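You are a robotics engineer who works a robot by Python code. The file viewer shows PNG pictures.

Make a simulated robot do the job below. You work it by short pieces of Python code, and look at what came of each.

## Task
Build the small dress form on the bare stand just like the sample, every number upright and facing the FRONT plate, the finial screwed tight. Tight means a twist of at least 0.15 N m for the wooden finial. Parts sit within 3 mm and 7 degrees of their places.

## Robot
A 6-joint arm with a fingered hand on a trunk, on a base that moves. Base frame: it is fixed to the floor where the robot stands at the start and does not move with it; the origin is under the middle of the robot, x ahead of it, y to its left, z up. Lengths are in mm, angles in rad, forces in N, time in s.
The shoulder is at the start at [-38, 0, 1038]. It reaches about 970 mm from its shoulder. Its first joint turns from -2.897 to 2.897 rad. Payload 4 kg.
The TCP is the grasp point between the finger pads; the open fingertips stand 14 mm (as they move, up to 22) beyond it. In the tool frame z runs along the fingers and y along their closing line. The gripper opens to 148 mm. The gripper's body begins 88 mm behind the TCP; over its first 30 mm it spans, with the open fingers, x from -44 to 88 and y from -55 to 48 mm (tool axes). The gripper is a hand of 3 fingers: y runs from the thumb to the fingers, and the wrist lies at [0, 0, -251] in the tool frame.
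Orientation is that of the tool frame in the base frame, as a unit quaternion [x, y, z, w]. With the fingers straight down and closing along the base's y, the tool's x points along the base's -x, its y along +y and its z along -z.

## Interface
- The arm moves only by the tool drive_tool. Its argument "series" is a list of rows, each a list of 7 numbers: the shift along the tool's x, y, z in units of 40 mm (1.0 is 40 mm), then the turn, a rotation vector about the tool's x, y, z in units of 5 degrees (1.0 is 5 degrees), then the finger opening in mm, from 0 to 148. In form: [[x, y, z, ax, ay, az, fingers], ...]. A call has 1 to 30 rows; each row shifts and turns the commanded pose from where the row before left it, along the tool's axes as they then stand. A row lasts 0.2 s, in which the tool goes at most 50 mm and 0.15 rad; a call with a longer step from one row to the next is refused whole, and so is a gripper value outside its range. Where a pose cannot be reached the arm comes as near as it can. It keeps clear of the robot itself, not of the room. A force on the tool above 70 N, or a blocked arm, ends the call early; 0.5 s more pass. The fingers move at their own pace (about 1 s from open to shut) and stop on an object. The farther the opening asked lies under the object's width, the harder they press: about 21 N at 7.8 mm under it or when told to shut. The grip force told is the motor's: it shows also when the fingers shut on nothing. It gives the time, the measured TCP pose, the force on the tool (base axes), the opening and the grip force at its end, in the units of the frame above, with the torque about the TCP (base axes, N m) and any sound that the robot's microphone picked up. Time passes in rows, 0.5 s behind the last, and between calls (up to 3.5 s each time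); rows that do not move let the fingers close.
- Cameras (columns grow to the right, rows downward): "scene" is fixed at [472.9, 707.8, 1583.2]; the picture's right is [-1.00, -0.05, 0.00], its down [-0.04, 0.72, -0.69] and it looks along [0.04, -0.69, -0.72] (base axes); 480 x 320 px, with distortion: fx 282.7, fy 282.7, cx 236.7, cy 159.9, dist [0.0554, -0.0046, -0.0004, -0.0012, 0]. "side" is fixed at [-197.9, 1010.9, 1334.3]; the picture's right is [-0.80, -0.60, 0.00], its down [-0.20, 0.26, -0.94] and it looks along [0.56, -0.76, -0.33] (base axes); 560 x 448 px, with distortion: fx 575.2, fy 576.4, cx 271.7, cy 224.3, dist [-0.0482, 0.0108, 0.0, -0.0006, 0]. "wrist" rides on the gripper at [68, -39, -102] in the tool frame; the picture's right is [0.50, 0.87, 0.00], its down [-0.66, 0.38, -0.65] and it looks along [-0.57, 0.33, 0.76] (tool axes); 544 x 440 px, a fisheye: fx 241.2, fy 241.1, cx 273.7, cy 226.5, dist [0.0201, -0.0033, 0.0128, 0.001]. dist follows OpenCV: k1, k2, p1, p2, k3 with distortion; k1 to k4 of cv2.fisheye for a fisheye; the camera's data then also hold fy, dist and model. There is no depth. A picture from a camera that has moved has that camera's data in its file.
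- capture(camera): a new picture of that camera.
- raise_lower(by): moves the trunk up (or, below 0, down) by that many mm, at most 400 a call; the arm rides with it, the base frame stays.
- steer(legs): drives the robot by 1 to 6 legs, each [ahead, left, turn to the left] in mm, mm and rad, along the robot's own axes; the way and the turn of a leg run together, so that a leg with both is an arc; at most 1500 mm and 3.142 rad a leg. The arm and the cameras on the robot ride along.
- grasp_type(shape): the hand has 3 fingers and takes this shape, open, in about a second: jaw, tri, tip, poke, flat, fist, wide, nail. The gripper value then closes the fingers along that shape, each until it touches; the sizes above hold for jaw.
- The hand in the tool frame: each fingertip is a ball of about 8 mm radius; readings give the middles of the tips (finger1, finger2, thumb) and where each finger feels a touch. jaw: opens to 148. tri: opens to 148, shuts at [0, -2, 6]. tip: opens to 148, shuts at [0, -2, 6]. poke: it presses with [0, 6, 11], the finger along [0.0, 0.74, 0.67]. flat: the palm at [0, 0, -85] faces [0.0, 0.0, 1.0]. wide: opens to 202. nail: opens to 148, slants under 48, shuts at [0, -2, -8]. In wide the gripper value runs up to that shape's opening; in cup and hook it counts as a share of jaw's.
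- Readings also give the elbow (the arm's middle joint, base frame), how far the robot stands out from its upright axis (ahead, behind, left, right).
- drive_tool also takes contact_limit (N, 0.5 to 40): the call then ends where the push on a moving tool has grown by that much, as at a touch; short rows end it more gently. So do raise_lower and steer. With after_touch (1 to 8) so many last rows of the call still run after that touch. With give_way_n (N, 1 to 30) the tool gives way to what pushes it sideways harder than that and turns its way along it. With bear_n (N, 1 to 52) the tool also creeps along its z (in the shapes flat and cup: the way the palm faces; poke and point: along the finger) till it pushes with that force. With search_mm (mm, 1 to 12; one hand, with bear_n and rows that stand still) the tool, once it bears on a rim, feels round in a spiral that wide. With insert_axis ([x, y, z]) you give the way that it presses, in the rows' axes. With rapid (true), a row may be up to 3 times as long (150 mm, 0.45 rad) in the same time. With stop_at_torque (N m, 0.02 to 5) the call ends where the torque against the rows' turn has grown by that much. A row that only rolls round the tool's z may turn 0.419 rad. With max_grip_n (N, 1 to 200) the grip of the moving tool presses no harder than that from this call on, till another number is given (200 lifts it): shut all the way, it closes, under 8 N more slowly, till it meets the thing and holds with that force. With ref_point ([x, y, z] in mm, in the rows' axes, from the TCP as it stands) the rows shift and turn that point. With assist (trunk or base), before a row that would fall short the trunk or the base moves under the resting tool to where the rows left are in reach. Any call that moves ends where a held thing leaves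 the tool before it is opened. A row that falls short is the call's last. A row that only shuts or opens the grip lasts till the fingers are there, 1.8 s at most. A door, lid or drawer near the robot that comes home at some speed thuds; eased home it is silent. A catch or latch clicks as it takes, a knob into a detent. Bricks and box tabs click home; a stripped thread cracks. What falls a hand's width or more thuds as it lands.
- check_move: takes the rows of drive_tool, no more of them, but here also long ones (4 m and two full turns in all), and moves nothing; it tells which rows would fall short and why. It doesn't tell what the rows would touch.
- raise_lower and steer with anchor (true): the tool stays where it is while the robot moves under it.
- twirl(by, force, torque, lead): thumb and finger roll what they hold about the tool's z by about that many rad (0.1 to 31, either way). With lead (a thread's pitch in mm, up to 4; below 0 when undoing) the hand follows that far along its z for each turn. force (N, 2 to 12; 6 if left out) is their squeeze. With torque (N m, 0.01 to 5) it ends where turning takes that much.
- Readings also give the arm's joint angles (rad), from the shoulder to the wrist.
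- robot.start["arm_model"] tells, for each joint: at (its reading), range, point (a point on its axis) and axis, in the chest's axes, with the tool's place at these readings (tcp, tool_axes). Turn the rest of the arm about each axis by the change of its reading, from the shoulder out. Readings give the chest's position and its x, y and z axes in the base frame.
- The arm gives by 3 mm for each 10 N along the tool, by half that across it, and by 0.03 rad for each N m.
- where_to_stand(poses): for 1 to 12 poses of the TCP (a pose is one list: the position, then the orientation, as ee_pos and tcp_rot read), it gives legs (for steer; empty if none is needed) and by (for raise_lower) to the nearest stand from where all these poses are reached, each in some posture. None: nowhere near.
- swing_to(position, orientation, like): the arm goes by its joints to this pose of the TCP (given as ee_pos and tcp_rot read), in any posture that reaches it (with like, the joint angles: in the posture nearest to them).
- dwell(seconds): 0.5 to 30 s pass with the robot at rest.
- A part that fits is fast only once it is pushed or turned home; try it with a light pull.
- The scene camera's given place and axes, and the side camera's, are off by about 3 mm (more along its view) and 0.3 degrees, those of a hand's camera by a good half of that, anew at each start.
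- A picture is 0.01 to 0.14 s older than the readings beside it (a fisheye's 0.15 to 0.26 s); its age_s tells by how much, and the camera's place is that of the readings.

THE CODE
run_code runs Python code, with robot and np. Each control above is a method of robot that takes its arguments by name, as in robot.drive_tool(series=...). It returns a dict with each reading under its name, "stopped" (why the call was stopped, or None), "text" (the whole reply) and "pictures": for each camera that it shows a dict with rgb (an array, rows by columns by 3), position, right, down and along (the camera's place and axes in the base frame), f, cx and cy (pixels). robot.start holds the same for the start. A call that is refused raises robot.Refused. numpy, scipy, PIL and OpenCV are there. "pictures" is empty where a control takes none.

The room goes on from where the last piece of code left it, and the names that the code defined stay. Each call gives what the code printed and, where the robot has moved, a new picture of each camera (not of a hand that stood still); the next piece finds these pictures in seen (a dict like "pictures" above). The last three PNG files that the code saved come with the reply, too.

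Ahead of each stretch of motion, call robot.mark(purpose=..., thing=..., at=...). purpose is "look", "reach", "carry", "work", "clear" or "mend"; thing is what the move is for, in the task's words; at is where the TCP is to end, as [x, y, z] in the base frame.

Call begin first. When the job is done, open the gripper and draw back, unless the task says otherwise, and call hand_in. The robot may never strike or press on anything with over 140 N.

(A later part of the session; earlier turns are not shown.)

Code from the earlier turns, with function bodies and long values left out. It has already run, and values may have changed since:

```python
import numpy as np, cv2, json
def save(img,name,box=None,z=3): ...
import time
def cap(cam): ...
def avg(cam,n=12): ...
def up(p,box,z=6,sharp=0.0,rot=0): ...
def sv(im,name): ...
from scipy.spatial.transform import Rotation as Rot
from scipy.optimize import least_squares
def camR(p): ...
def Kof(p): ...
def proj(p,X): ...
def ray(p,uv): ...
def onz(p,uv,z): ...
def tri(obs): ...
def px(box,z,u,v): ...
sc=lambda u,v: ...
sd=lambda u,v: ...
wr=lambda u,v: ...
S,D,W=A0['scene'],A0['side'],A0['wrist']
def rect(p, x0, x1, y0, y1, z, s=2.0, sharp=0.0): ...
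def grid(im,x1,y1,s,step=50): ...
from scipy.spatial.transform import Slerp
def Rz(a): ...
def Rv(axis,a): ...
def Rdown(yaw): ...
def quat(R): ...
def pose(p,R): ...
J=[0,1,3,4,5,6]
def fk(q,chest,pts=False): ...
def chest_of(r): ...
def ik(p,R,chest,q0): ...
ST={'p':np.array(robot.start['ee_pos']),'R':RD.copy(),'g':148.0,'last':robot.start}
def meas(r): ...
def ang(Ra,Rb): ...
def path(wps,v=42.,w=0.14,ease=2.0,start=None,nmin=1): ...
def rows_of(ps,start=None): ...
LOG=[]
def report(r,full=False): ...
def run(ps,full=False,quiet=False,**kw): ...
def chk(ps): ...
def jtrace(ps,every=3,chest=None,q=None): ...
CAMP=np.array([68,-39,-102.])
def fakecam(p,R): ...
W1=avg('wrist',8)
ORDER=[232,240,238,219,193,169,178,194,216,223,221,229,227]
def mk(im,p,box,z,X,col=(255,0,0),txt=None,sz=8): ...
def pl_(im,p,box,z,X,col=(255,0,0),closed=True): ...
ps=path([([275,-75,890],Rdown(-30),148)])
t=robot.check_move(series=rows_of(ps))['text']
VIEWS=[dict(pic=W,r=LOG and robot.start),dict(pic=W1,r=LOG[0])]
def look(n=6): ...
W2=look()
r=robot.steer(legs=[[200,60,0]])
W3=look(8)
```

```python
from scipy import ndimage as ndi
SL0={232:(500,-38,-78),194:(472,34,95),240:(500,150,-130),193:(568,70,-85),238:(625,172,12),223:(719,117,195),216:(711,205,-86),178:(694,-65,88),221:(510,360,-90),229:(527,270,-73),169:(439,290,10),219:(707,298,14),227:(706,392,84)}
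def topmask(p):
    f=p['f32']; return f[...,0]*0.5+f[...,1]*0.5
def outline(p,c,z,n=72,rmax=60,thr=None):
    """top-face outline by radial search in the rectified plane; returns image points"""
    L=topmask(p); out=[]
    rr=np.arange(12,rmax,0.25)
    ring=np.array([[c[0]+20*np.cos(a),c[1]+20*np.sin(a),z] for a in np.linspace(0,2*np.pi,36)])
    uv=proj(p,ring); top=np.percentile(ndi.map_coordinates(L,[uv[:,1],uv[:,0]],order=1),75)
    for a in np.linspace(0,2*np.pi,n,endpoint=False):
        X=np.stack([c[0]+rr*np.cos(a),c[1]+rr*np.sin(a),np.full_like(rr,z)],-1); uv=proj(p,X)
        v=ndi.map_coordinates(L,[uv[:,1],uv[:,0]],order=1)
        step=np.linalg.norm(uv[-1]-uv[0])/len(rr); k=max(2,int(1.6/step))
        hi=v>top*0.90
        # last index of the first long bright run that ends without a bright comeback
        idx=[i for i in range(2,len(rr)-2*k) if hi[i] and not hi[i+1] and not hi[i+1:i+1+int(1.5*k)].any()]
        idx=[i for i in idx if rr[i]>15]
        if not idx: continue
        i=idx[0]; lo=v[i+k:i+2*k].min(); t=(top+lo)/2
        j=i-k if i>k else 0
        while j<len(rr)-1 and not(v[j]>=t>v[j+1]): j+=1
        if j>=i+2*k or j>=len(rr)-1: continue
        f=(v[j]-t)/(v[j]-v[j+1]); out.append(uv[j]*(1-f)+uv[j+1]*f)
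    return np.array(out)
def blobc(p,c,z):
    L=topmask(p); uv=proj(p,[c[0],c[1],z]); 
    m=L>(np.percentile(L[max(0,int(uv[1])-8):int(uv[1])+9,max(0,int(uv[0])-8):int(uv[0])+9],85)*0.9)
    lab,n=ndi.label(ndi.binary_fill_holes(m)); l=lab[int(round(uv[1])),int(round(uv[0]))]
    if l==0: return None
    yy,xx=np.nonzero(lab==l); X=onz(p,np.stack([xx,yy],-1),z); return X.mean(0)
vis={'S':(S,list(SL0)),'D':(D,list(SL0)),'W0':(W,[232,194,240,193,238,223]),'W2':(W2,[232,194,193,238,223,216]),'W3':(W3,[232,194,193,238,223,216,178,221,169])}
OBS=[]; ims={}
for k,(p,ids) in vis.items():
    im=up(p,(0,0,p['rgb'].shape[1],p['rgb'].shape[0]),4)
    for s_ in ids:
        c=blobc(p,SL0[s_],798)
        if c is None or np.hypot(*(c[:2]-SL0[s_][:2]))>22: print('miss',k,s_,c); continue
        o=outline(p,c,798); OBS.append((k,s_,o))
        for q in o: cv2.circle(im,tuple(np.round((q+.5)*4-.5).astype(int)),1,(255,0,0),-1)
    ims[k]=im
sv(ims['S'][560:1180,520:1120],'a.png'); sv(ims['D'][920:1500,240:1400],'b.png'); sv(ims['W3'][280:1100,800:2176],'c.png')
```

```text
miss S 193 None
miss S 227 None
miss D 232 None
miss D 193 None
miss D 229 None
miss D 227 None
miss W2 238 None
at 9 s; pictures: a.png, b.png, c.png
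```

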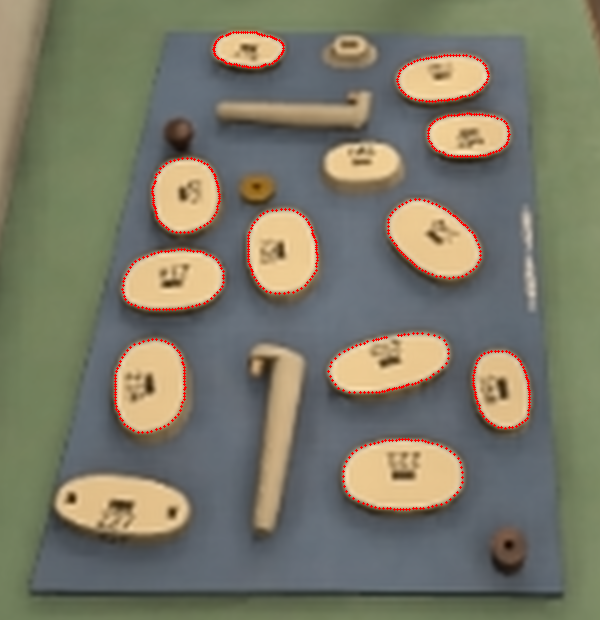

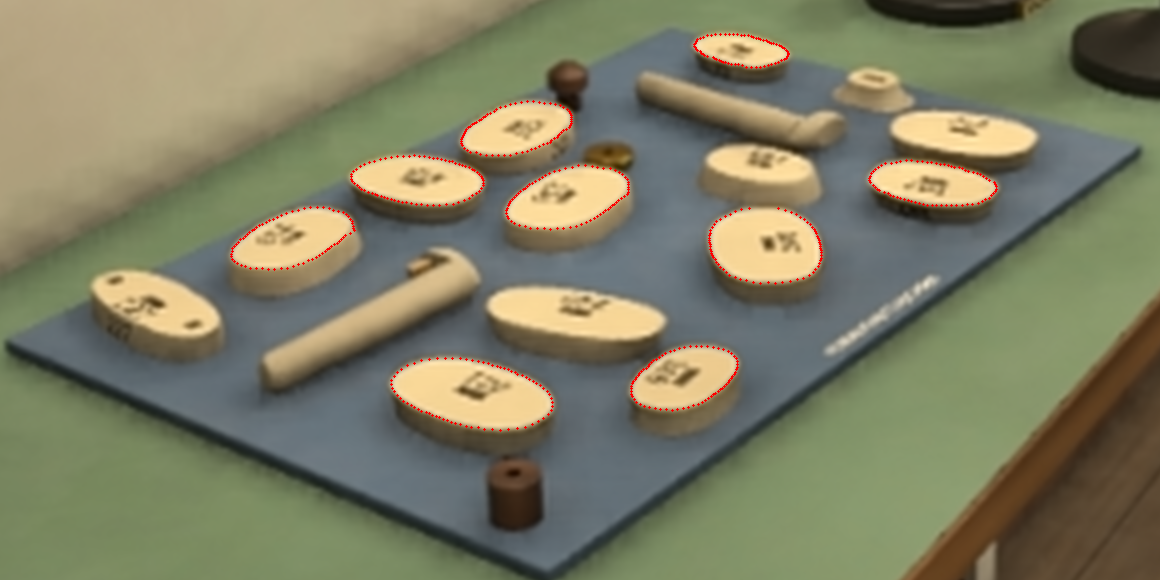

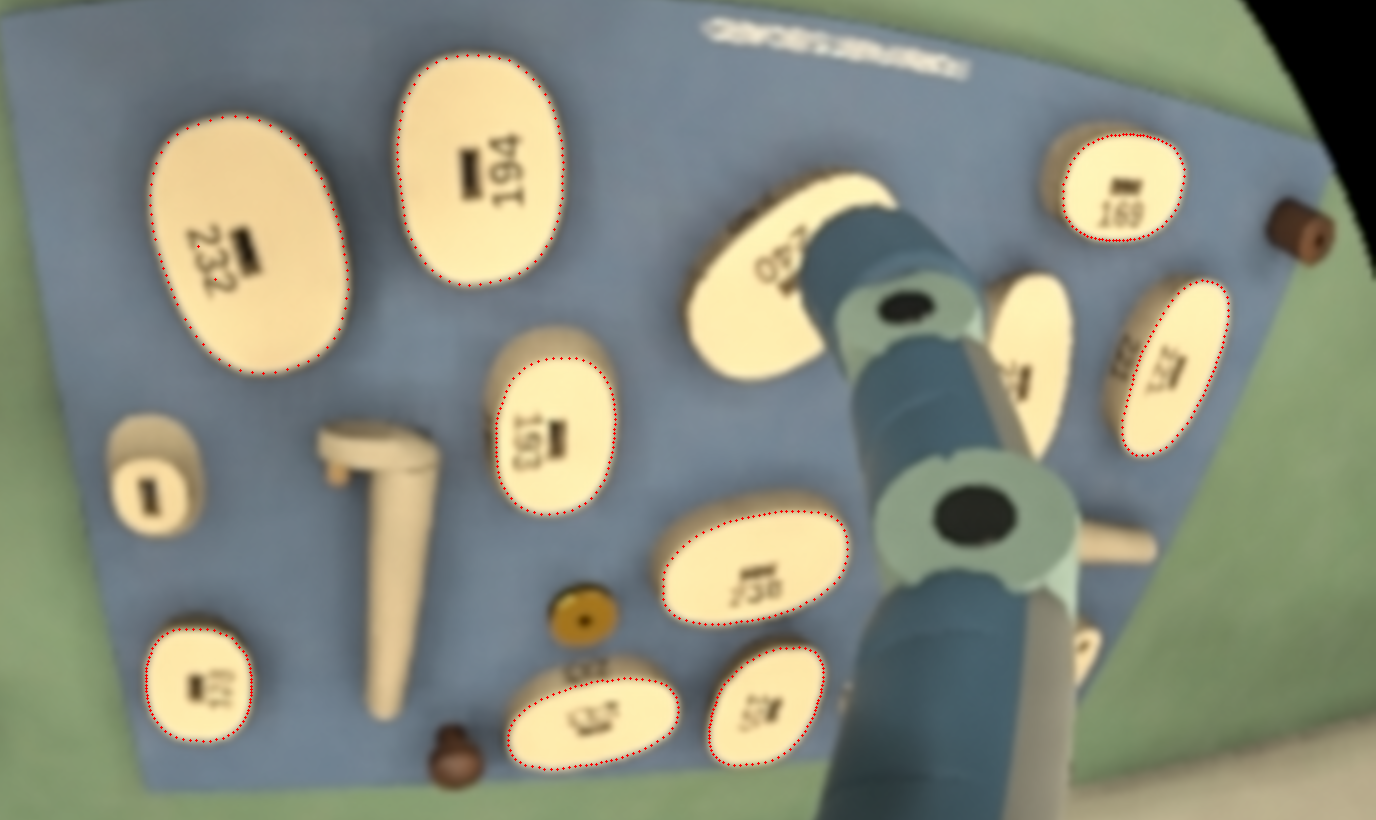

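```python
for k,s_,c in [('S',193,(567,66)),('S',227,(706,383)),('D',232,(501,-38)),('D',193,(567,68)),('D',229,(528,272)),('D',227,(708,385)),('W2',238,(625,178))]:
    OBS.append((k,s_,outline(vis[k][0],c,798)))
def corr(p,d):
    q={k:v for k,v in p.items()}; M=camR(p)
    q['position']=p['position']+M.T@d[:3]
    M2=Rot.from_rotvec(np.radians(d[3:6])).as_matrix()@M
    q['right'],q['down'],q['along']=M2; return q
def sdist(X,s):
    c,sn=np.cos(np.radians(s[2])),np.sin(np.radians(s[2]))
    f=(X[:,0]-s[0])*c+(X[:,1]-s[1])*sn; l=-(X[:,0]-s[0])*sn+(X[:,1]-s[1])*c
    a,b,n=s[3:6]
    F=(np.abs(l/a)**n+np.abs(f/b)**n)**(1/n)
    gl=np.abs(l/a)**(n-1)/a*F**(1-n); gf=np.abs(f/b)**(n-1)/b*F**(1-n)
    g=np.hypot(gl,gf); nl=np.sign(l)*gl/g; nf=np.sign(f)*gf/g
    N=np.stack([nf*c-nl*sn,nf*sn+nl*c,0*nf],-1)
    return (F-1)/g,N
ids=list(SL0); cams=['S','D','W0','W2','W3']
def unpack(x):
    sl=x[:78].reshape(13,6); z=x[78]; cS,cD,cW=x[79:85],x[85:91],x[91:97]; nv=x[97:115].reshape(3,6); bias=x[115:118]
    C={'S':corr(S,cS),'D':corr(D,cD)}
    for i,k in enumerate(cams[2:]): C[k]=corr(vis[k][0],cW+nv[i])
    return sl,z,C,cS,cD,cW,nv,bias
def res(x):
    sl,z,C,cS,cD,cW,nv,bias=unpack(x); out=[]
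    for k,s_,o in OBS:
        X=onz(C[k],o,z); d,N=sdist(X,sl[ids.index(s_)])
        tv=np.stack([-N[:,1],N[:,0],N[:,2]],-1)
        u0=proj(C[k],X); dn=proj(C[k],X+N)-u0; dt=proj(C[k],X+tv)-u0
        sc_=np.abs(dn[:,0]*dt[:,1]-dn[:,1]*dt[:,0])/np.linalg.norm(dt,axis=1)
        out.append((d*sc_-bias[min(2,cams.index(k))])/0.5)
    sg=np.array([3,3,6,.3,.3,.3]); 
    out+= [cS/sg,cD/sg,cW/(sg*.6),(nv/np.array([.8,.8,.8,.15,.15,.15])).ravel(),bias/0.3,(sl[:,5]-2.4)/0.3]
    return np.concatenate(out)
x0=np.r_[np.array([[*SL0[s_],42,27,2.4] for s_ in ids]).ravel(),798,np.zeros(39)]
t=time.time(); sol=least_squares(res,x0,loss='soft_l1',x_scale='jac',max_nfev=25); print(time.time()-t,sol.cost,len(sol.fun),np.std(sol.fun))
sl,ztop,C,cS,cD,cW,nv,bias=unpack(sol.x)
for s_,v in zip(ids,sl): print(s_,v)
print(ztop,cS,cD,cW,nv,bias,sep='\n')
cov=np.linalg.inv(sol.jac.T@sol.jac); print('sd z',np.sqrt(cov[78,78]),np.sqrt(np.diag(cov))[:3],np.sqrt(np.diag(cov))[91:97])
```

```text
225.38041996955872 261.6057055633913 3363 0.7110991316841432
232 [495.67 -31.04 -74.96  43.54  28.21   2.39]
194 [468.81  39.63  97.84  36.86  25.23   2.39]
240 [ 495.13  156.27 -134.06   44.05   28.67    2.4 ]
193 [563.25  76.17 -82.96  32.16  21.45   2.36]
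238 [620.42 174.48  13.74  41.8   27.74   2.4 ]
223 [712.19 120.9  195.6   40.25  27.36   2.32]
216 [704.43 207.96 -83.12  39.61  27.68   2.4 ]
178 [687.25 -58.6   85.58  33.36  22.28   2.41]
221 [506.26 360.91 -86.95  42.54  25.17   2.33]
229 [522.8  273.47 -73.03  46.45  21.73   2.4 ]
169 [436.53 290.25  10.47  31.32  20.54   2.37]
219 [702.16 300.86  14.99  37.62  25.39   2.41]
227 [700.43 391.65  84.35  40.54  18.24   3.52]
802.2559281905931
[ 1.65  1.7  -5.92  0.24 -0.1   0.08]
[ 0.49  0.52 -3.43 -0.08  0.04 -0.09]
[-0.45  0.38  0.3  -0.07  0.07 -0.14]
[[-0.17 -0.04 -0.21 -0.06  0.08 -0.01]
 [ 0.55  5.    2.43 -0.03 -0.06 -0.02]
 [-0.41 -1.25 -0.73  0.04  0.03 -0.04]]
[0.11 0.12 0.26]
sd z 2.15274207249148 [1.86 1.66 0.35] [1.56 1.57 2.42 0.1  0.11 0.11]
at 9 s; pictures: none, as the robot has not moved
```

```python
SLC={s_:np.array(v) for s_,v in zip(ids,sl)}
SLC[227]=np.array([702,391.6,84.3,47.5,20.0,2.3])
Wc=C['W3']; Sc=C['S']; Dc=C['D']
def sup(s,n=120,grow=0):
    t=np.linspace(0,2*np.pi,n,endpoint=False); e=2/s[5]
    l=(s[3]+grow)*np.sign(np.cos(t))*np.abs(np.cos(t))**e; f=(s[4]+grow)*np.sign(np.sin(t))*np.abs(np.sin(t))**e
    c,sn=np.cos(np.radians(s[2])),np.sin(np.radians(s[2]))
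    return np.stack([s[0]+f*c-l*sn,s[1]+f*sn+l*c],-1)
def below(k):
    i=ORDER.index(k); return SLC[ORDER[i-1]][3:5] if i else SLC[k][3:5]-4
def shape(k,mode):
    s=SLC[k].copy(); b=below(k)
    if mode=='max': s[3:5]=np.maximum(s[3:5],b+0.5)
    if mode=='mid': s[3:5]=0.6*s[3:5]+0.4*b
    return s
im=grid(rect(Sc,390,780,-120,450,796,2.7),780,450,2.7)
im2=grid(rect(Wc,390,780,-120,450,796,2.7),780,450,2.7)
sv(im,'a.png'); sv(im2,'b.png')
```

```text
at 9 s; pictures: a.png, b.png
```

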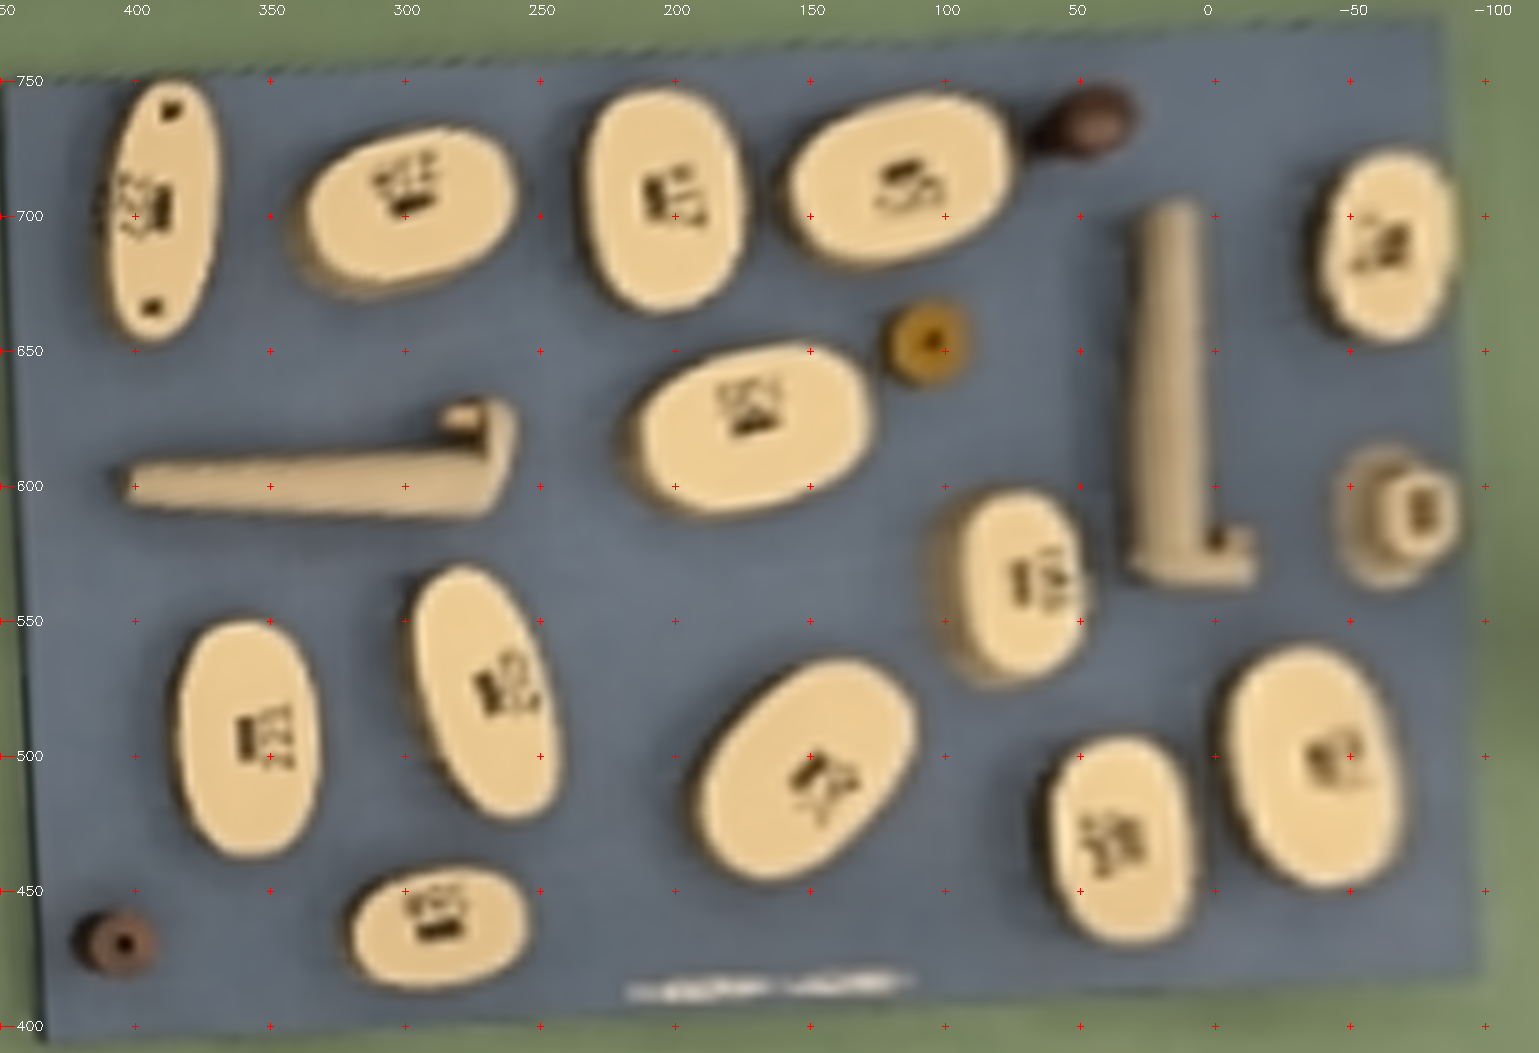

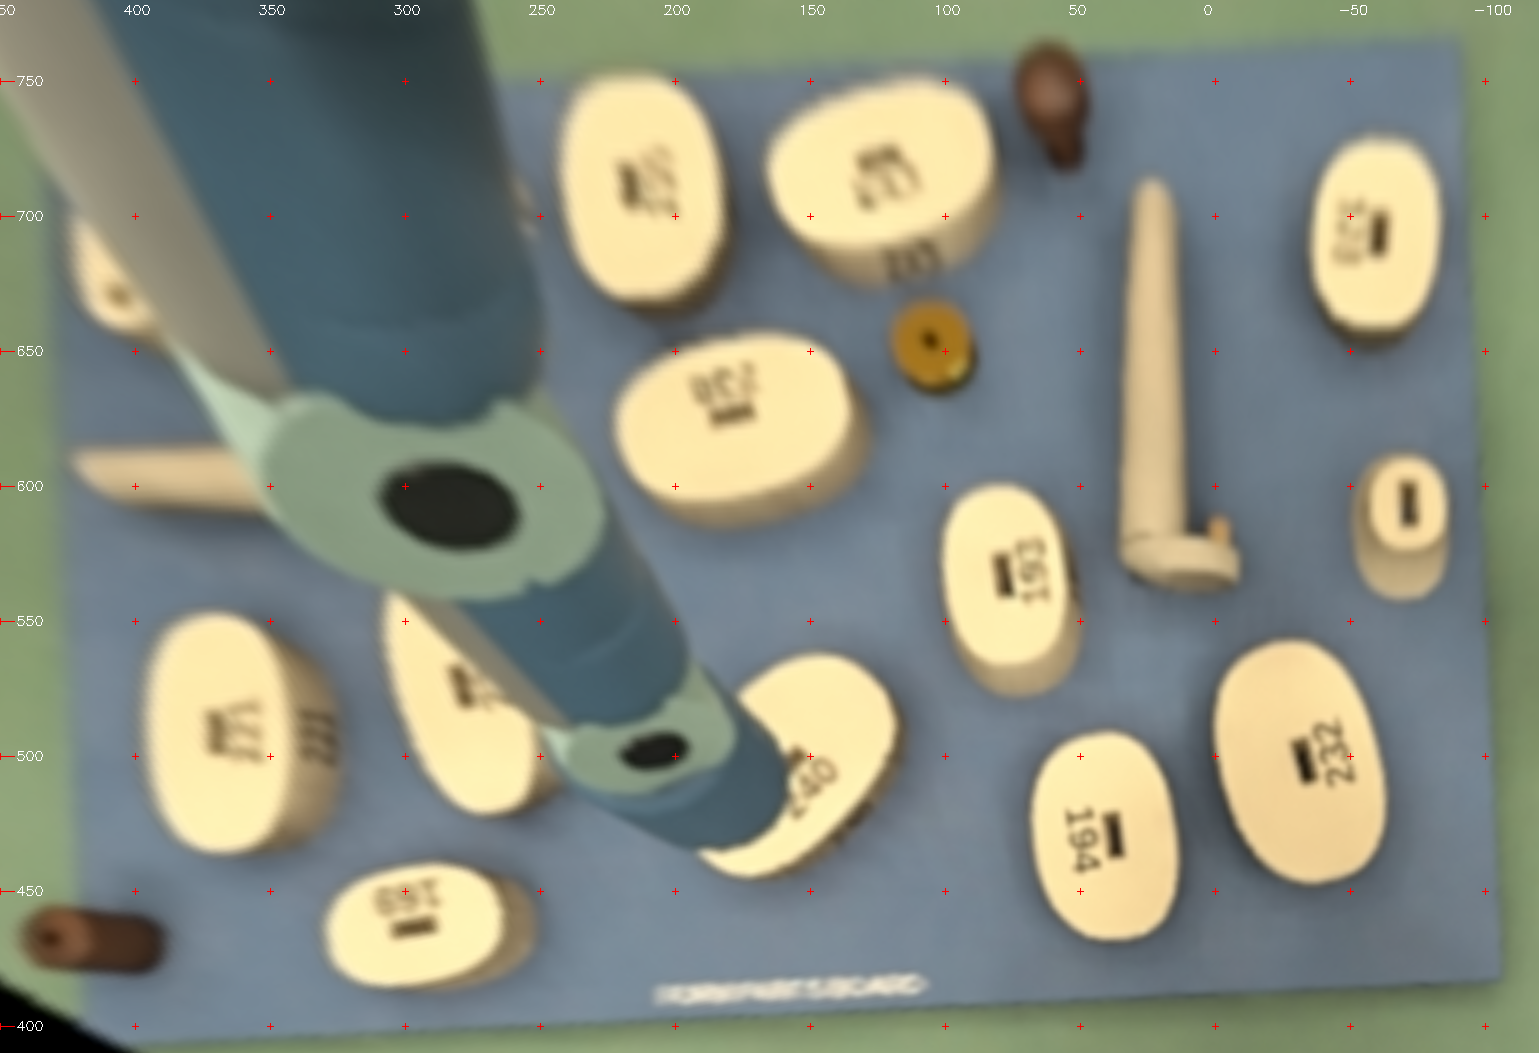

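```python
def box_pts(x0,x1,y0,y1):
    xs=np.arange(x0,x1+.1,2.);ys=np.arange(y0,y1+.1,2.)
    return np.array([(x,y) for x in xs for y in ys])
def circ(x,y,r): t=np.linspace(0,2*np.pi,40); return np.stack([x+r*np.cos(t),y+r*np.sin(t)],-1)
OTH={'armA':np.r_[box_pts(589,613,258,404),box_pts(600,633,257,287)],'armB':np.r_[box_pts(562,708,9,34),box_pts(560,582,-11,20)],
     'neckbase':sup(np.array([589,-69,-90,27,19,2.4])),'collar':circ(652,107,16),'finial':circ(728,58,13),'neck':circ(431,409,12)}
DONE=[]
def obst(excl):
    o=[sup(shape(k,'max')) for k in SLC if k not in DONE and k!=excl]+[v for k,v in OTH.items() if k not in DONE and k!=excl]
    return np.concatenate(o) if o else np.zeros((1,2))
TD=np.array([[.866,.5,0],[-.866,.5,0],[0,-1,0]])
def dirs(yaw): return (Rdown(yaw)@TD.T).T[:,:2]
def cdist(Pn,poly):
    d=np.linalg.norm(Pn[:,None]-poly[None],axis=2); return d.min(1),d.argmin(1)
def chuck(s,yaw,rt=8):
    poly=sup(s,1500); Dv=dirs(yaw)
    def f(x): return cdist(x[:2]+Dv*x[2],poly)[0]-rt
    x=least_squares(f,[s[0],s[1],(s[3]+s[4])/2+rt+8],diff_step=1e-4).x
    T=x[:2]+Dv*x[2]; d,i=cdist(T,poly); N=(T-poly[i])/d[:,None]
    an=np.degrees(np.arctan2(Dv[:,0]*N[:,1]-Dv[:,1]*N[:,0],(Dv*N).sum(1)))
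    return x[:2],x[2],an
def grasp_table(k,step=10,m=6):
    ob=obst(k); s=shape(k,'mid'); out=[]
    for rel in range(0,120,step):
        yaw=s[2]+90+rel   # rel 0: thumb on the front
        c,r,an=chuck(s,yaw); Dv=dirs(yaw)
        cl=min(cdist(c+Dv*(r+q),ob)[0].min() for q in (0,m))-8
        out.append((rel,round((yaw+180)%120-60),round(cl,1),round(r,1),np.round(an).astype(int).tolist(),np.round(c-s[:2],1).tolist()))
    return out
for k in ORDER:
    print(k)
    for o in grasp_table(k,10 if k==232 else 30): print('   ',o)
    DONE.append(k)
DONE=[]
```

```text
232
    (0, 15, np.float64(19.5), np.float64(40.9), [-28, 28, 0], [-1.6, 6.1])
    (10, 25, np.float64(13.6), np.float64(40.6), [-18, 32, -9], [-7.0, 3.7])
    (20, 35, np.float64(6.7), np.float64(39.9), [-6, 31, -19], [-9.8, 0.4])
    (30, 45, np.float64(3.2), np.float64(39.6), [0, 26, -26], [-10.0, -2.7])
    (40, 55, np.float64(1.5), np.float64(39.9), [6, 19, -31], [-8.3, -5.3])
    (50, -55, np.float64(1.0), np.float64(40.6), [18, 9, -32], [-4.3, -6.7])
    (60, -45, np.float64(0.8), np.float64(40.9), [28, 0, -28], [1.6, -6.1])
    (70, -35, np.float64(1.0), np.float64(40.6), [32, -9, -18], [7.0, -3.7])
    (80, -25, np.float64(1.5), np.float64(39.9), [31, -19, -6], [9.8, -0.4])
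    (90, -15, np.float64(2.8), np.float64(39.6), [26, -26, 0], [10.0, 2.7])
    (100, -5, np.float64(5.4), np.float64(39.9), [19, -31, 6], [8.3, 5.3])
    (110, 5, np.float64(10.5), np.float64(40.6), [9, -32, 18], [4.2, 6.7])
240
    (0, -44, np.float64(29.9), np.float64(43.0), [-27, 27, 0], [4.5, 4.7])
    (30, -14, np.float64(43.5), np.float64(41.7), [0, 26, -26], [-7.3, 7.1])
    (60, 16, np.float64(22.0), np.float64(43.0), [27, 0, -27], [-4.5, -4.7])
    (90, 46, np.float64(11.2), np.float64(41.7), [26, -26, 0], [7.3, -7.1])
238
    (0, -16, np.float64(2.2), np.float64(42.4), [-26, 26, 0], [-6.1, -1.5])
    (30, 14, np.float64(-2.0), np.float64(41.2), [0, 25, -25], [2.3, -9.2])
    (60, 44, np.float64(11.0), np.float64(42.4), [26, 0, -26], [6.1, 1.5])
    (90, -46, np.float64(10.7), np.float64(41.2), [25, -25, 0], [-2.3, 9.2])
219
    (0, -15, np.float64(14.0), np.float64(40.1), [-25, 25, 0], [-5.6, -1.5])
    (30, 15, np.float64(5.3), np.float64(39.1), [0, 24, -24], [2.1, -7.9])
    (60, 45, np.float64(13.9), np.float64(40.1), [25, 0, -25], [5.6, 1.5])
    (90, -45, np.float64(10.4), np.float64(39.1), [24, -24, 0], [-2.1, 7.9])
193
    (0, 7, np.float64(-1.6), np.float64(36.0), [-24, 24, 0], [-0.6, 5.0])
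    (30, 37, np.float64(1.5), np.float64(35.2), [0, 23, -23], [-7.1, -0.9])
    (60, -53, np.float64(13.8), np.float64(36.0), [24, 0, -24], [0.6, -5.0])
    (90, -23, np.float64(1.9), np.float64(35.2), [23, -23, 0], [7.1, 0.9])
169
    (0, -20, np.float64(11.8), np.float64(33.6), [-24, 24, 0], [-4.6, -0.9])
    (30, 10, np.float64(22.5), np.float64(32.8), [0, 24, -24], [1.2, -6.7])
    (60, 40, np.float64(2.9), np.float64(33.6), [24, 0, -24], [4.6, 0.9])
    (90, -50, np.float64(2.8), np.float64(32.8), [24, -24, 0], [-1.2, 6.7])
178
    (0, 56, np.float64(24.1), np.float64(34.5), [-24, 24, 0], [-0.4, -4.9])
    (30, -34, np.float64(24.4), np.float64(33.6), [0, 23, -23], [6.9, -0.5])
    (60, -4, np.float64(31.8), np.float64(34.5), [24, 0, -24], [0.4, 4.9])
    (90, 26, np.float64(18.8), np.float64(33.6), [23, -23, 0], [-6.9, 0.5])
194
    (0, -52, np.float64(42.5), np.float64(37.2), [-23, 23, 0], [0.7, -5.1])
    (30, -22, np.float64(38.2), np.float64(36.4), [0, 23, -23], [7.0, 1.0])
    (60, 8, np.float64(63.0), np.float64(37.2), [23, 0, -23], [-0.7, 5.1])
    (90, 38, np.float64(64.2), np.float64(36.4), [23, -23, 0], [-7.0, -1.0])
216
    (0, 7, np.float64(-1.3), np.float64(40.2), [-22, 22, 0], [-0.7, 5.4])
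    (30, 37, np.float64(5.4), np.float64(39.3), [0, 23, -23], [-7.2, -0.9])
    (60, -53, np.float64(22.0), np.float64(40.2), [22, 0, -22], [0.7, -5.4])
    (90, -23, np.float64(1.5), np.float64(39.3), [23, -23, 0], [7.2, 0.9])
223
    (0, 46, np.float64(-3.6), np.float64(41.0), [-23, 23, 0], [5.3, 1.5])
    (30, -44, np.float64(4.3), np.float64(40.2), [0, 22, -22], [-2.1, 7.5])
    (60, -14, np.float64(15.5), np.float64(41.0), [23, 0, -23], [-5.3, -1.5])
    (90, 16, np.float64(-5.8), np.float64(40.2), [22, -22, 0], [2.1, -7.5])
221
    (0, 3, np.float64(15.9), np.float64(40.2), [-28, 28, 0], [-0.3, 6.2])
    (30, 33, np.float64(14.5), np.float64(39.0), [0, 25, -25], [-10.6, -0.6])
    (60, -57, np.float64(23.1), np.float64(40.2), [28, 0, -28], [0.3, -6.2])
    (90, -27, np.float64(19.2), np.float64(39.0), [25, -25, 0], [10.6, 0.6])
229
    (0, 17, np.float64(30.1), np.float64(38.3), [-38, 38, 0], [-2.1, 6.8])
    (30, 47, np.float64(46.9), np.float64(35.9), [0, 29, -29], [-16.2, -5.0])
    (60, -43, np.float64(13.0), np.float64(38.3), [38, 0, -38], [2.1, -6.8])
    (90, -13, np.float64(1.9), np.float64(35.9), [29, -29, 0], [16.2, 5.0])
227
    (0, 54, np.float64(42.1), np.float64(35.9), [-44, 44, 0], [-0.7, -7.2])
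    (30, -36, np.float64(80.1), np.float64(33.1), [0, 32, -32], [21.9, -2.2])
    (60, -6, np.float64(50.9), np.float64(35.9), [44, 0, -44], [0.7, 7.2])
    (90, 24, np.float64(20.2), np.float64(33.1), [32, -32, 0], [-21.9, 2.2])
at 9 s; pictures: none, as the robot has not moved
```

```python
ST['p'],_=meas(ST['last']); ST['R']=Rz(0.15)@Rdown(-30)
s=shape(232,'mid'); yaw=s[2]+90; c,r_,an=chuck(s,yaw)
g_open=2*(r_+7-8)
tgt=[c[0],c[1],845]
ps=path([(tgt,Rdown(yaw),g_open)]); chk(ps)
robot.mark(purpose='reach',thing='slice 232',at=[c[0],c[1],803])
r=run(ps)
W4=look()
print(W4['position']-(ST['p']+ST['R']@CAMP))
sv(up(W4,(0,0,544,440),2.5),'a.png')
```

```text
7 rows; every row is in reach
fingertips at the last pose, as now bent (base frame): [[415.0, -5.0, 839.0], [552.0, 33.0, 840.0], [515.0, -105.0, 840.0]]
t 10.5 stop: None | pos [495.2 -25.3 845. ] err [ 1.18 -0.37  0.  ] rot err deg [-0.01  0.11  0.02]
   F [0.7, 0.7, 0.8] T [0.01, -0.01, 0.0] w 79.3 gf 0.0 tips [[37.6, 21.4, 4.6], [-37.9, 21.9, 6.8], [0.4, -51.0, 6.1]] q [0.262, 0.492, 0.0, 2.414, 0.206, 0.133, -2.295]
    {"joints allow a turn about the tool's z of": [5.411, -0.698]}
[ 0.83 -0.37  2.  ]
at 10 s; pictures: scene, wrist, side, a.png
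```

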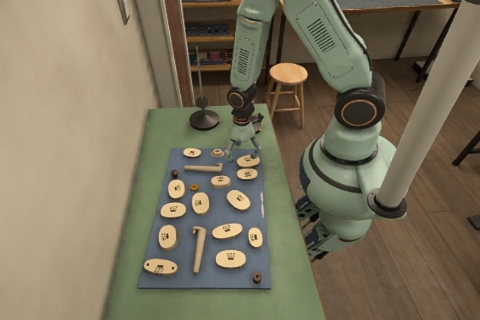

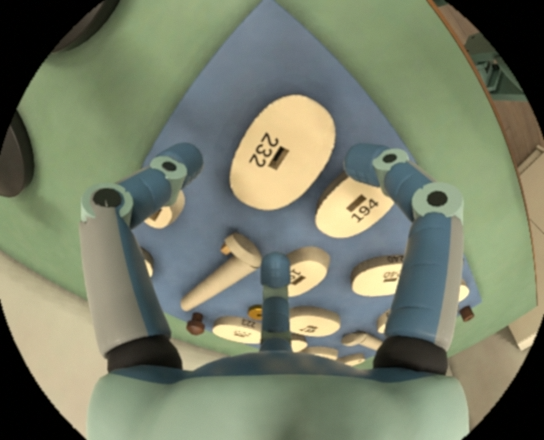

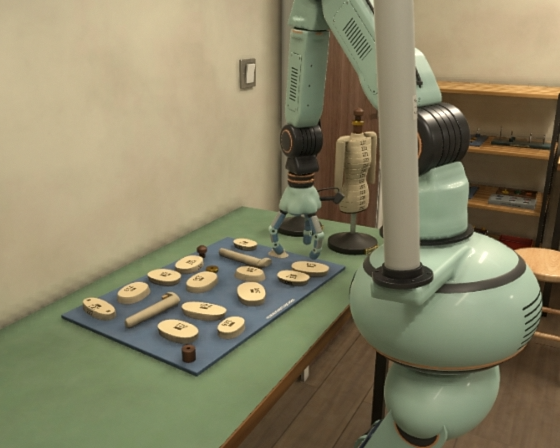

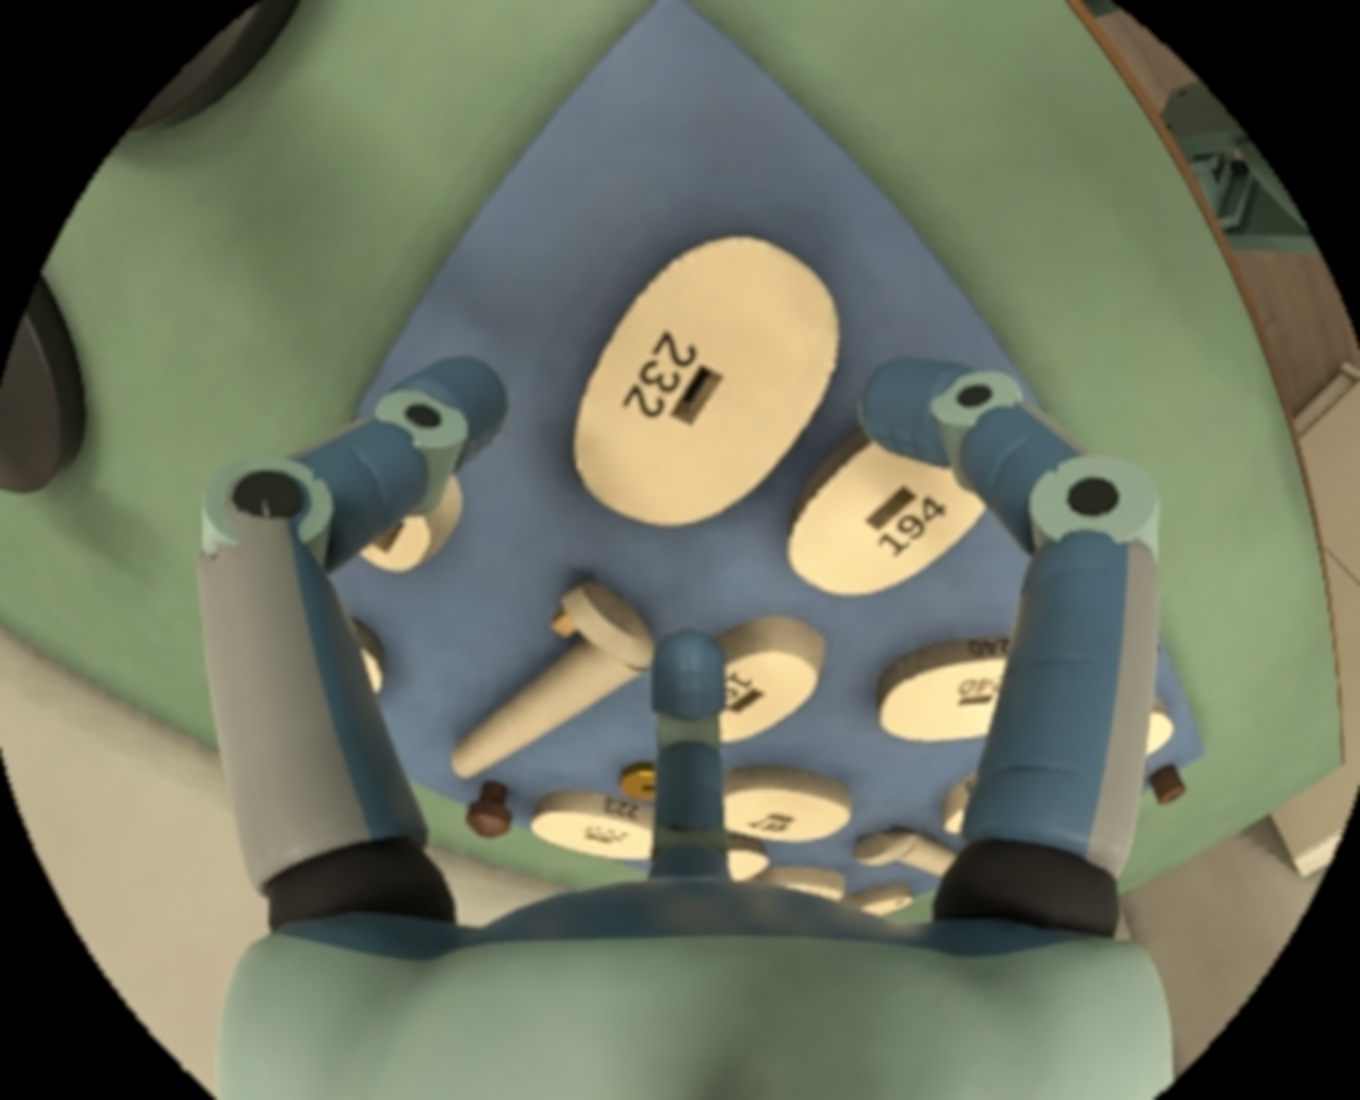

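```python
ch=chest_of(ST['last']); q=np.array(ST['last']['joint angles'])
print(ch, fk(q,ch)[0])
pts={'232':(495,-25,800),'194':(469,40,800),'240':(495,156,800),'169':(436,290,800),'193':(563,76,800),'227':(700,391,800),'neck':(431,409,810),'nb':(589,-69,800),'rodhi':(672,-280,1160),'rodlo':(672,-280,1040)}
ch0=(np.array([-67.1+199.7,59,1042.3]),np.array(robot.start['chest axes']).T)
def chest_at(f,dx=0):
    R=Slerp([0,1],Rot.from_matrix([ch0[1],ch[1]]))(f).as_matrix(); return (ch0[0]*(1-f)+ch[0]*f+[dx,0,0],R)
for f,dx in [(1,0),(0.5,0),(0.25,0),(0,0),(1,-40),(0.5,-20)]:
    print('trunk',f,'dx',dx)
    for k,p in pts.items():
        qq,e=ik(np.array(p,float),Rdown(-60),chest_at(f,dx),[0,0.4,0,2,0,0.5,-0.5]); print('   ',k,qq[J],round(e,1))
```

```text
(array([ 152.2,   59.2, 1149.4]), array([[ 0.99, -0.  ,  0.11],
       [ 0.  ,  1.  ,  0.  ],
       [-0.11, -0.  ,  0.99]])) [495.57 -25.16 845.94]
trunk 1 dx 0
    232 [ 0.26  0.64  2.38  1.14  0.03 -1.91] 0.0
    194 [ 0.07  0.63  2.49 -0.09 -0.09 -0.5 ] 0.0
    240 [-0.29  0.64  2.37 -0.96  0.04  0.72] 0.0
    169 [-0.72  0.67  2.33 -0.86  0.09  1.06] 0.0
    193 [-0.04  0.67  2.21 -0.03  0.16 -0.45] 0.0
    227 [-0.56  1.02  1.28 -0.08  0.75  0.1 ] 0.0
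    neck [-0.93  0.73  2.06 -0.3   0.3   0.7 ] 0.0
    nb [ 0.3   0.71  2.06  0.12  0.27 -0.94] 0.0
    rodhi [ 0.64  0.53  1.11  0.07  1.41 -1.17] 0.0
    rodlo [ 0.63  0.61  1.33  0.07  1.11 -1.18] 0.0
trunk 0.5 dx 0
    232 [ 0.25  0.44  2.39  0.21  0.18 -0.98] 0.0
    194 [ 0.07  0.4   2.5   0.1   0.09 -0.69] 0.0
    240 [-0.29  0.44  2.38 -0.22  0.19 -0.02] 0.0
    169 [-0.71  0.48  2.34 -0.43  0.23  0.6 ] 0.0
    193 [-0.04  0.49  2.21 -0.02  0.3  -0.46] 0.0
    227 [-0.56  0.9   1.27 -0.1   0.85  0.1 ] 0.0
    neck [-0.93  0.58  2.06 -0.29  0.43  0.66] 0.0
    nb [ 0.3   0.55  2.06  0.11  0.4  -0.92] 0.0
    rodhi [ 0.65  0.54  0.89  0.09  1.6  -1.16] 0.0
    rodlo [ 0.63  0.55  1.21  0.09  1.26 -1.18] 0.0
trunk 0.25 dx 0
    232 [ 0.25  0.34  2.38  0.16  0.26 -0.93] 0.0
    194 [ 0.06  0.29  2.49  0.06  0.19 -0.64] 0.0
    240 [-0.29  0.34  2.37 -0.17  0.27 -0.07] 0.0
    169 [-0.71  0.39  2.33 -0.36  0.31  0.52] 0.0
    193 [-0.04  0.41  2.2  -0.02  0.37 -0.46] 0.0
    227 [-0.56  0.85  1.25 -0.11  0.9   0.1 ] 0.0
    neck [-0.93  0.51  2.05 -0.28  0.5   0.65] 0.0
    nb [ 0.3   0.48  2.04  0.11  0.46 -0.91] 0.0
    rodhi [ 0.66  0.57  0.73  0.1   1.71 -1.16] 0.0
    rodlo [ 0.64  0.54  1.13  0.1   1.34 -1.17] 0.0
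trunk 0 dx 0
    232 [ 0.25  0.25  2.37  0.13  0.35 -0.9 ] 0.0
    194 [ 0.06  0.19  2.48  0.04  0.29 -0.63] 0.0
    240 [-0.29  0.25  2.36 -0.15  0.36 -0.1 ] 0.0
    169 [-0.71  0.31  2.32 -0.32  0.39  0.48] 0.0
    193 [-0.04  0.33  2.18 -0.02  0.45 -0.46] 0.0
    227 [-0.56  0.8   1.23 -0.12  0.95  0.1 ] 0.0
    neck [-0.93  0.44  2.04 -0.28  0.57  0.64] 0.0
    nb [ 0.3   0.4   2.03  0.11  0.54 -0.91] 0.0
    rodhi [ 0.66  0.64  0.48  0.12  1.87 -1.14] 0.0
    rodlo [ 0.64  0.53  1.04  0.11  1.43 -1.17] 0.0
trunk 1 dx -40
    232 [ 0.23  0.66  2.27  0.22  0.11 -0.97] 0.0
    194 [ 0.06  0.64  2.37  0.29  0.02 -0.87] 0.0
    240 [-0.26  0.66  2.26 -0.23  0.12 -0.04] 0.0
    169 [-0.65  0.69  2.23 -0.45  0.15  0.57] 0.0
    193 [-0.04  0.7   2.08 -0.02  0.25 -0.47] 0.0
    227 [-0.53  1.1   1.09 -0.07  0.86  0.05] 0.0
    neck [-0.86  0.75  1.97 -0.24  0.36  0.57] 0.0
    nb [ 0.28  0.76  1.92  0.09  0.36 -0.88] 0.0
    rodhi [ 0.6   0.65  0.89  0.06  1.51 -1.12] 0.0
    rodlo [ 0.59  0.7   1.15  0.06  1.2  -1.13] 0.0
trunk 0.5 dx -20
    232 [ 0.24  0.45  2.33  0.16  0.22 -0.92] 0.0
    194 [ 0.06  0.42  2.44  0.06  0.14 -0.65] 0.0
    240 [-0.27  0.46  2.32 -0.17  0.23 -0.08] 0.0
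    169 [-0.68  0.49  2.29 -0.36  0.26  0.5 ] 0.0
    193 [-0.04  0.51  2.14 -0.02  0.34 -0.47] 0.0
    227 [-0.54  0.95  1.17 -0.1   0.9   0.08] 0.0
    neck [-0.89  0.59  2.02 -0.26  0.45  0.6 ] 0.0
    nb [ 0.29  0.58  1.99  0.1   0.44 -0.89] 0.0
    rodhi [ 0.63  0.62  0.75  0.09  1.66 -1.14] 0.0
    rodlo [ 0.61  0.61  1.11  0.09  1.3  -1.15] 0.0
at 10 s; pictures: none, as the robot has not moved
```

```python
r=robot.raise_lower(by=-70,anchor=True); ST['last']=r; report(r); print(r['chest position'],r['trunk travel left (down, up)'],r['robot x, y, heading'])
W5=look()
print(W5['position']-(ST['p']+ST['R']@CAMP))
def fitslice(p,k,z,guess=None,free=False):
    s=SLC[k].copy() if guess is None else np.array(guess,float)
    o=outline(p,s[:2],z); X=onz(p,o,z)
    def f(x):
        t=s.copy(); t[:len(x)]=x; return sdist(X,t)[0]
    so=least_squares(f,s[:5],loss='soft_l1',f_scale=0.3); t=s.copy(); t[:5]=so.x
    return t,np.median(np.abs(so.fun))
for z in (796,799,802):
    for k in (232,194):
        print(z,k,*[fitslice(p,k,z)[0][:5] for p in (W3,W4,W5)])
```

```text
t 12.2 stop: None | pos [495.3 -24.6 845.7] err [1.28 0.33 0.7 ] rot err deg [-0.11 -0.01 -0.1 ]
   F [-0.2, -0.3, 0.0] T [-0.01, 0.03, -0.02] w 79.4 gf 0.0 tips [[41.9, 24.3, 4.6], [-41.3, 23.7, 5.1], [-0.6, -48.1, 6.3]] q [0.258, 0.23, 0.0, 2.37, 0.113, 0.377, -2.189]
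[136.2, 59.9, 1079.3] [-224.0, 93.0] [199.7, 58.8, 0.003]
[ 2.03 -0.07  2.8 ]
796 232 [499.12 -30.34 -74.91  44.89  29.12] [485.84 -27.43 -74.3   45.52  29.45] [488.05 -18.02 -62.94  21.52  30.83]
796 194 [471.24  41.85  97.83  38.07  26.11] [474.42  45.84  89.68  31.84  25.9 ] [476.92  46.35  85.09  29.8   25.56]
799 232 [498.12 -30.21 -74.97  44.41  28.82] [484.9  -28.48 -74.38  44.58  28.91] [489.83 -20.71 -59.14  19.4   34.03]
799 194 [470.52  41.29  97.76  37.67  25.85] [473.83  43.51  88.48  31.1   25.38] [475.15  43.96  85.4   30.39  25.13]
802 232 [497.14 -30.08 -74.99  43.92  28.52] [484.07 -29.38 -74.94  43.65  28.21] [ 14799.29 -18071.85    -51.6     174.75  23069.79]
802 194 [469.79  40.73  97.75  37.26  25.58] [473.05  41.14  88.47  30.59  24.77] [475.15  41.69  83.83  29.08  24.38]
at 12 s; pictures: scene, wrist, side
```

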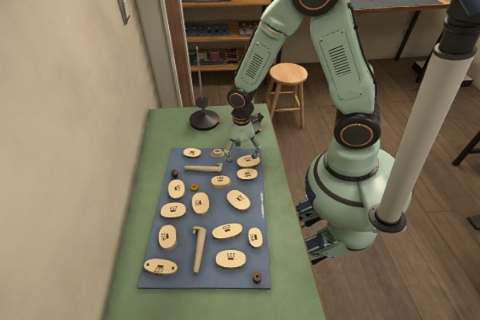

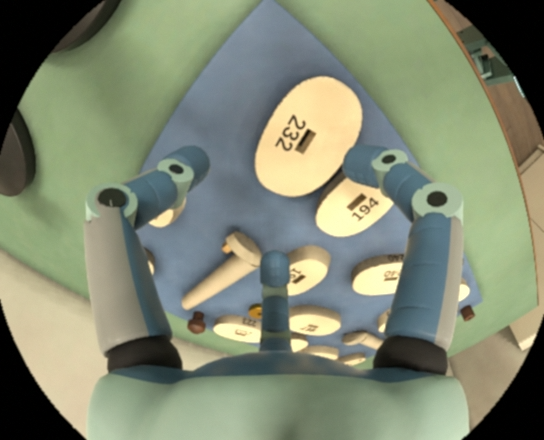

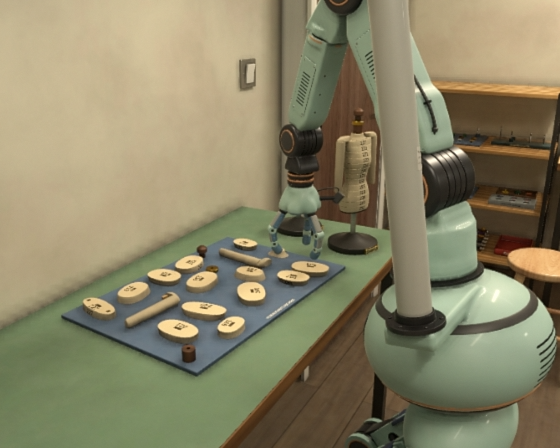

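```python
S5=avg('scene',6); D5=avg('side',6)
a=np.concatenate([up(D,(230,190,350,300),7),up(D5,(230,190,350,300),7)],1); sv(a,'a.png')
a=np.concatenate([up(S,(200,110,290,200),9),up(S5,(200,110,290,200),9)],1); sv(a,'b.png')
a=np.concatenate([rect(p,420,620,-110,90,801,3) for p in (W3,W4,W5)],1); sv(a,'c.png')
print(ST['last']['text'])
```

```text
time_s: 12.2
ee_pos: [495.3, -24.6, 845.7]
tcp_rot: [-0.13, 0.992, -0.001, 0.0]
ft_force: [-0.2, -0.3, 0.0]
wrist_torque: [-0.01, 0.03, -0.02]
gripper_width: 79.4
grasp_force: 0.0
shape: jaw
fingertips: [[41.9, 24.3, 4.6], [-41.3, 23.7, 5.1], [-0.6, -48.1, 6.3]]
joint angles: [0.258, 0.23, 0.0, 2.37, 0.113, 0.377, -2.189]
elbow: [340.3, 28.9, 1400.9]
trunk travel left (down, up): [-224.0, 93.0]
robot x, y, heading: [199.7, 58.8, 0.003]
stands out: [359.0, 302.0, 346.0, 260.0]
chest position: [136.2, 59.9, 1079.3]
chest axes: [[0.9857, 0.0026, -0.1685], [-0.0027, 1.0, 0.0], [0.1685, 0.0004, 0.9857]]
at 12 s; pictures: a.png, b.png, c.png
```

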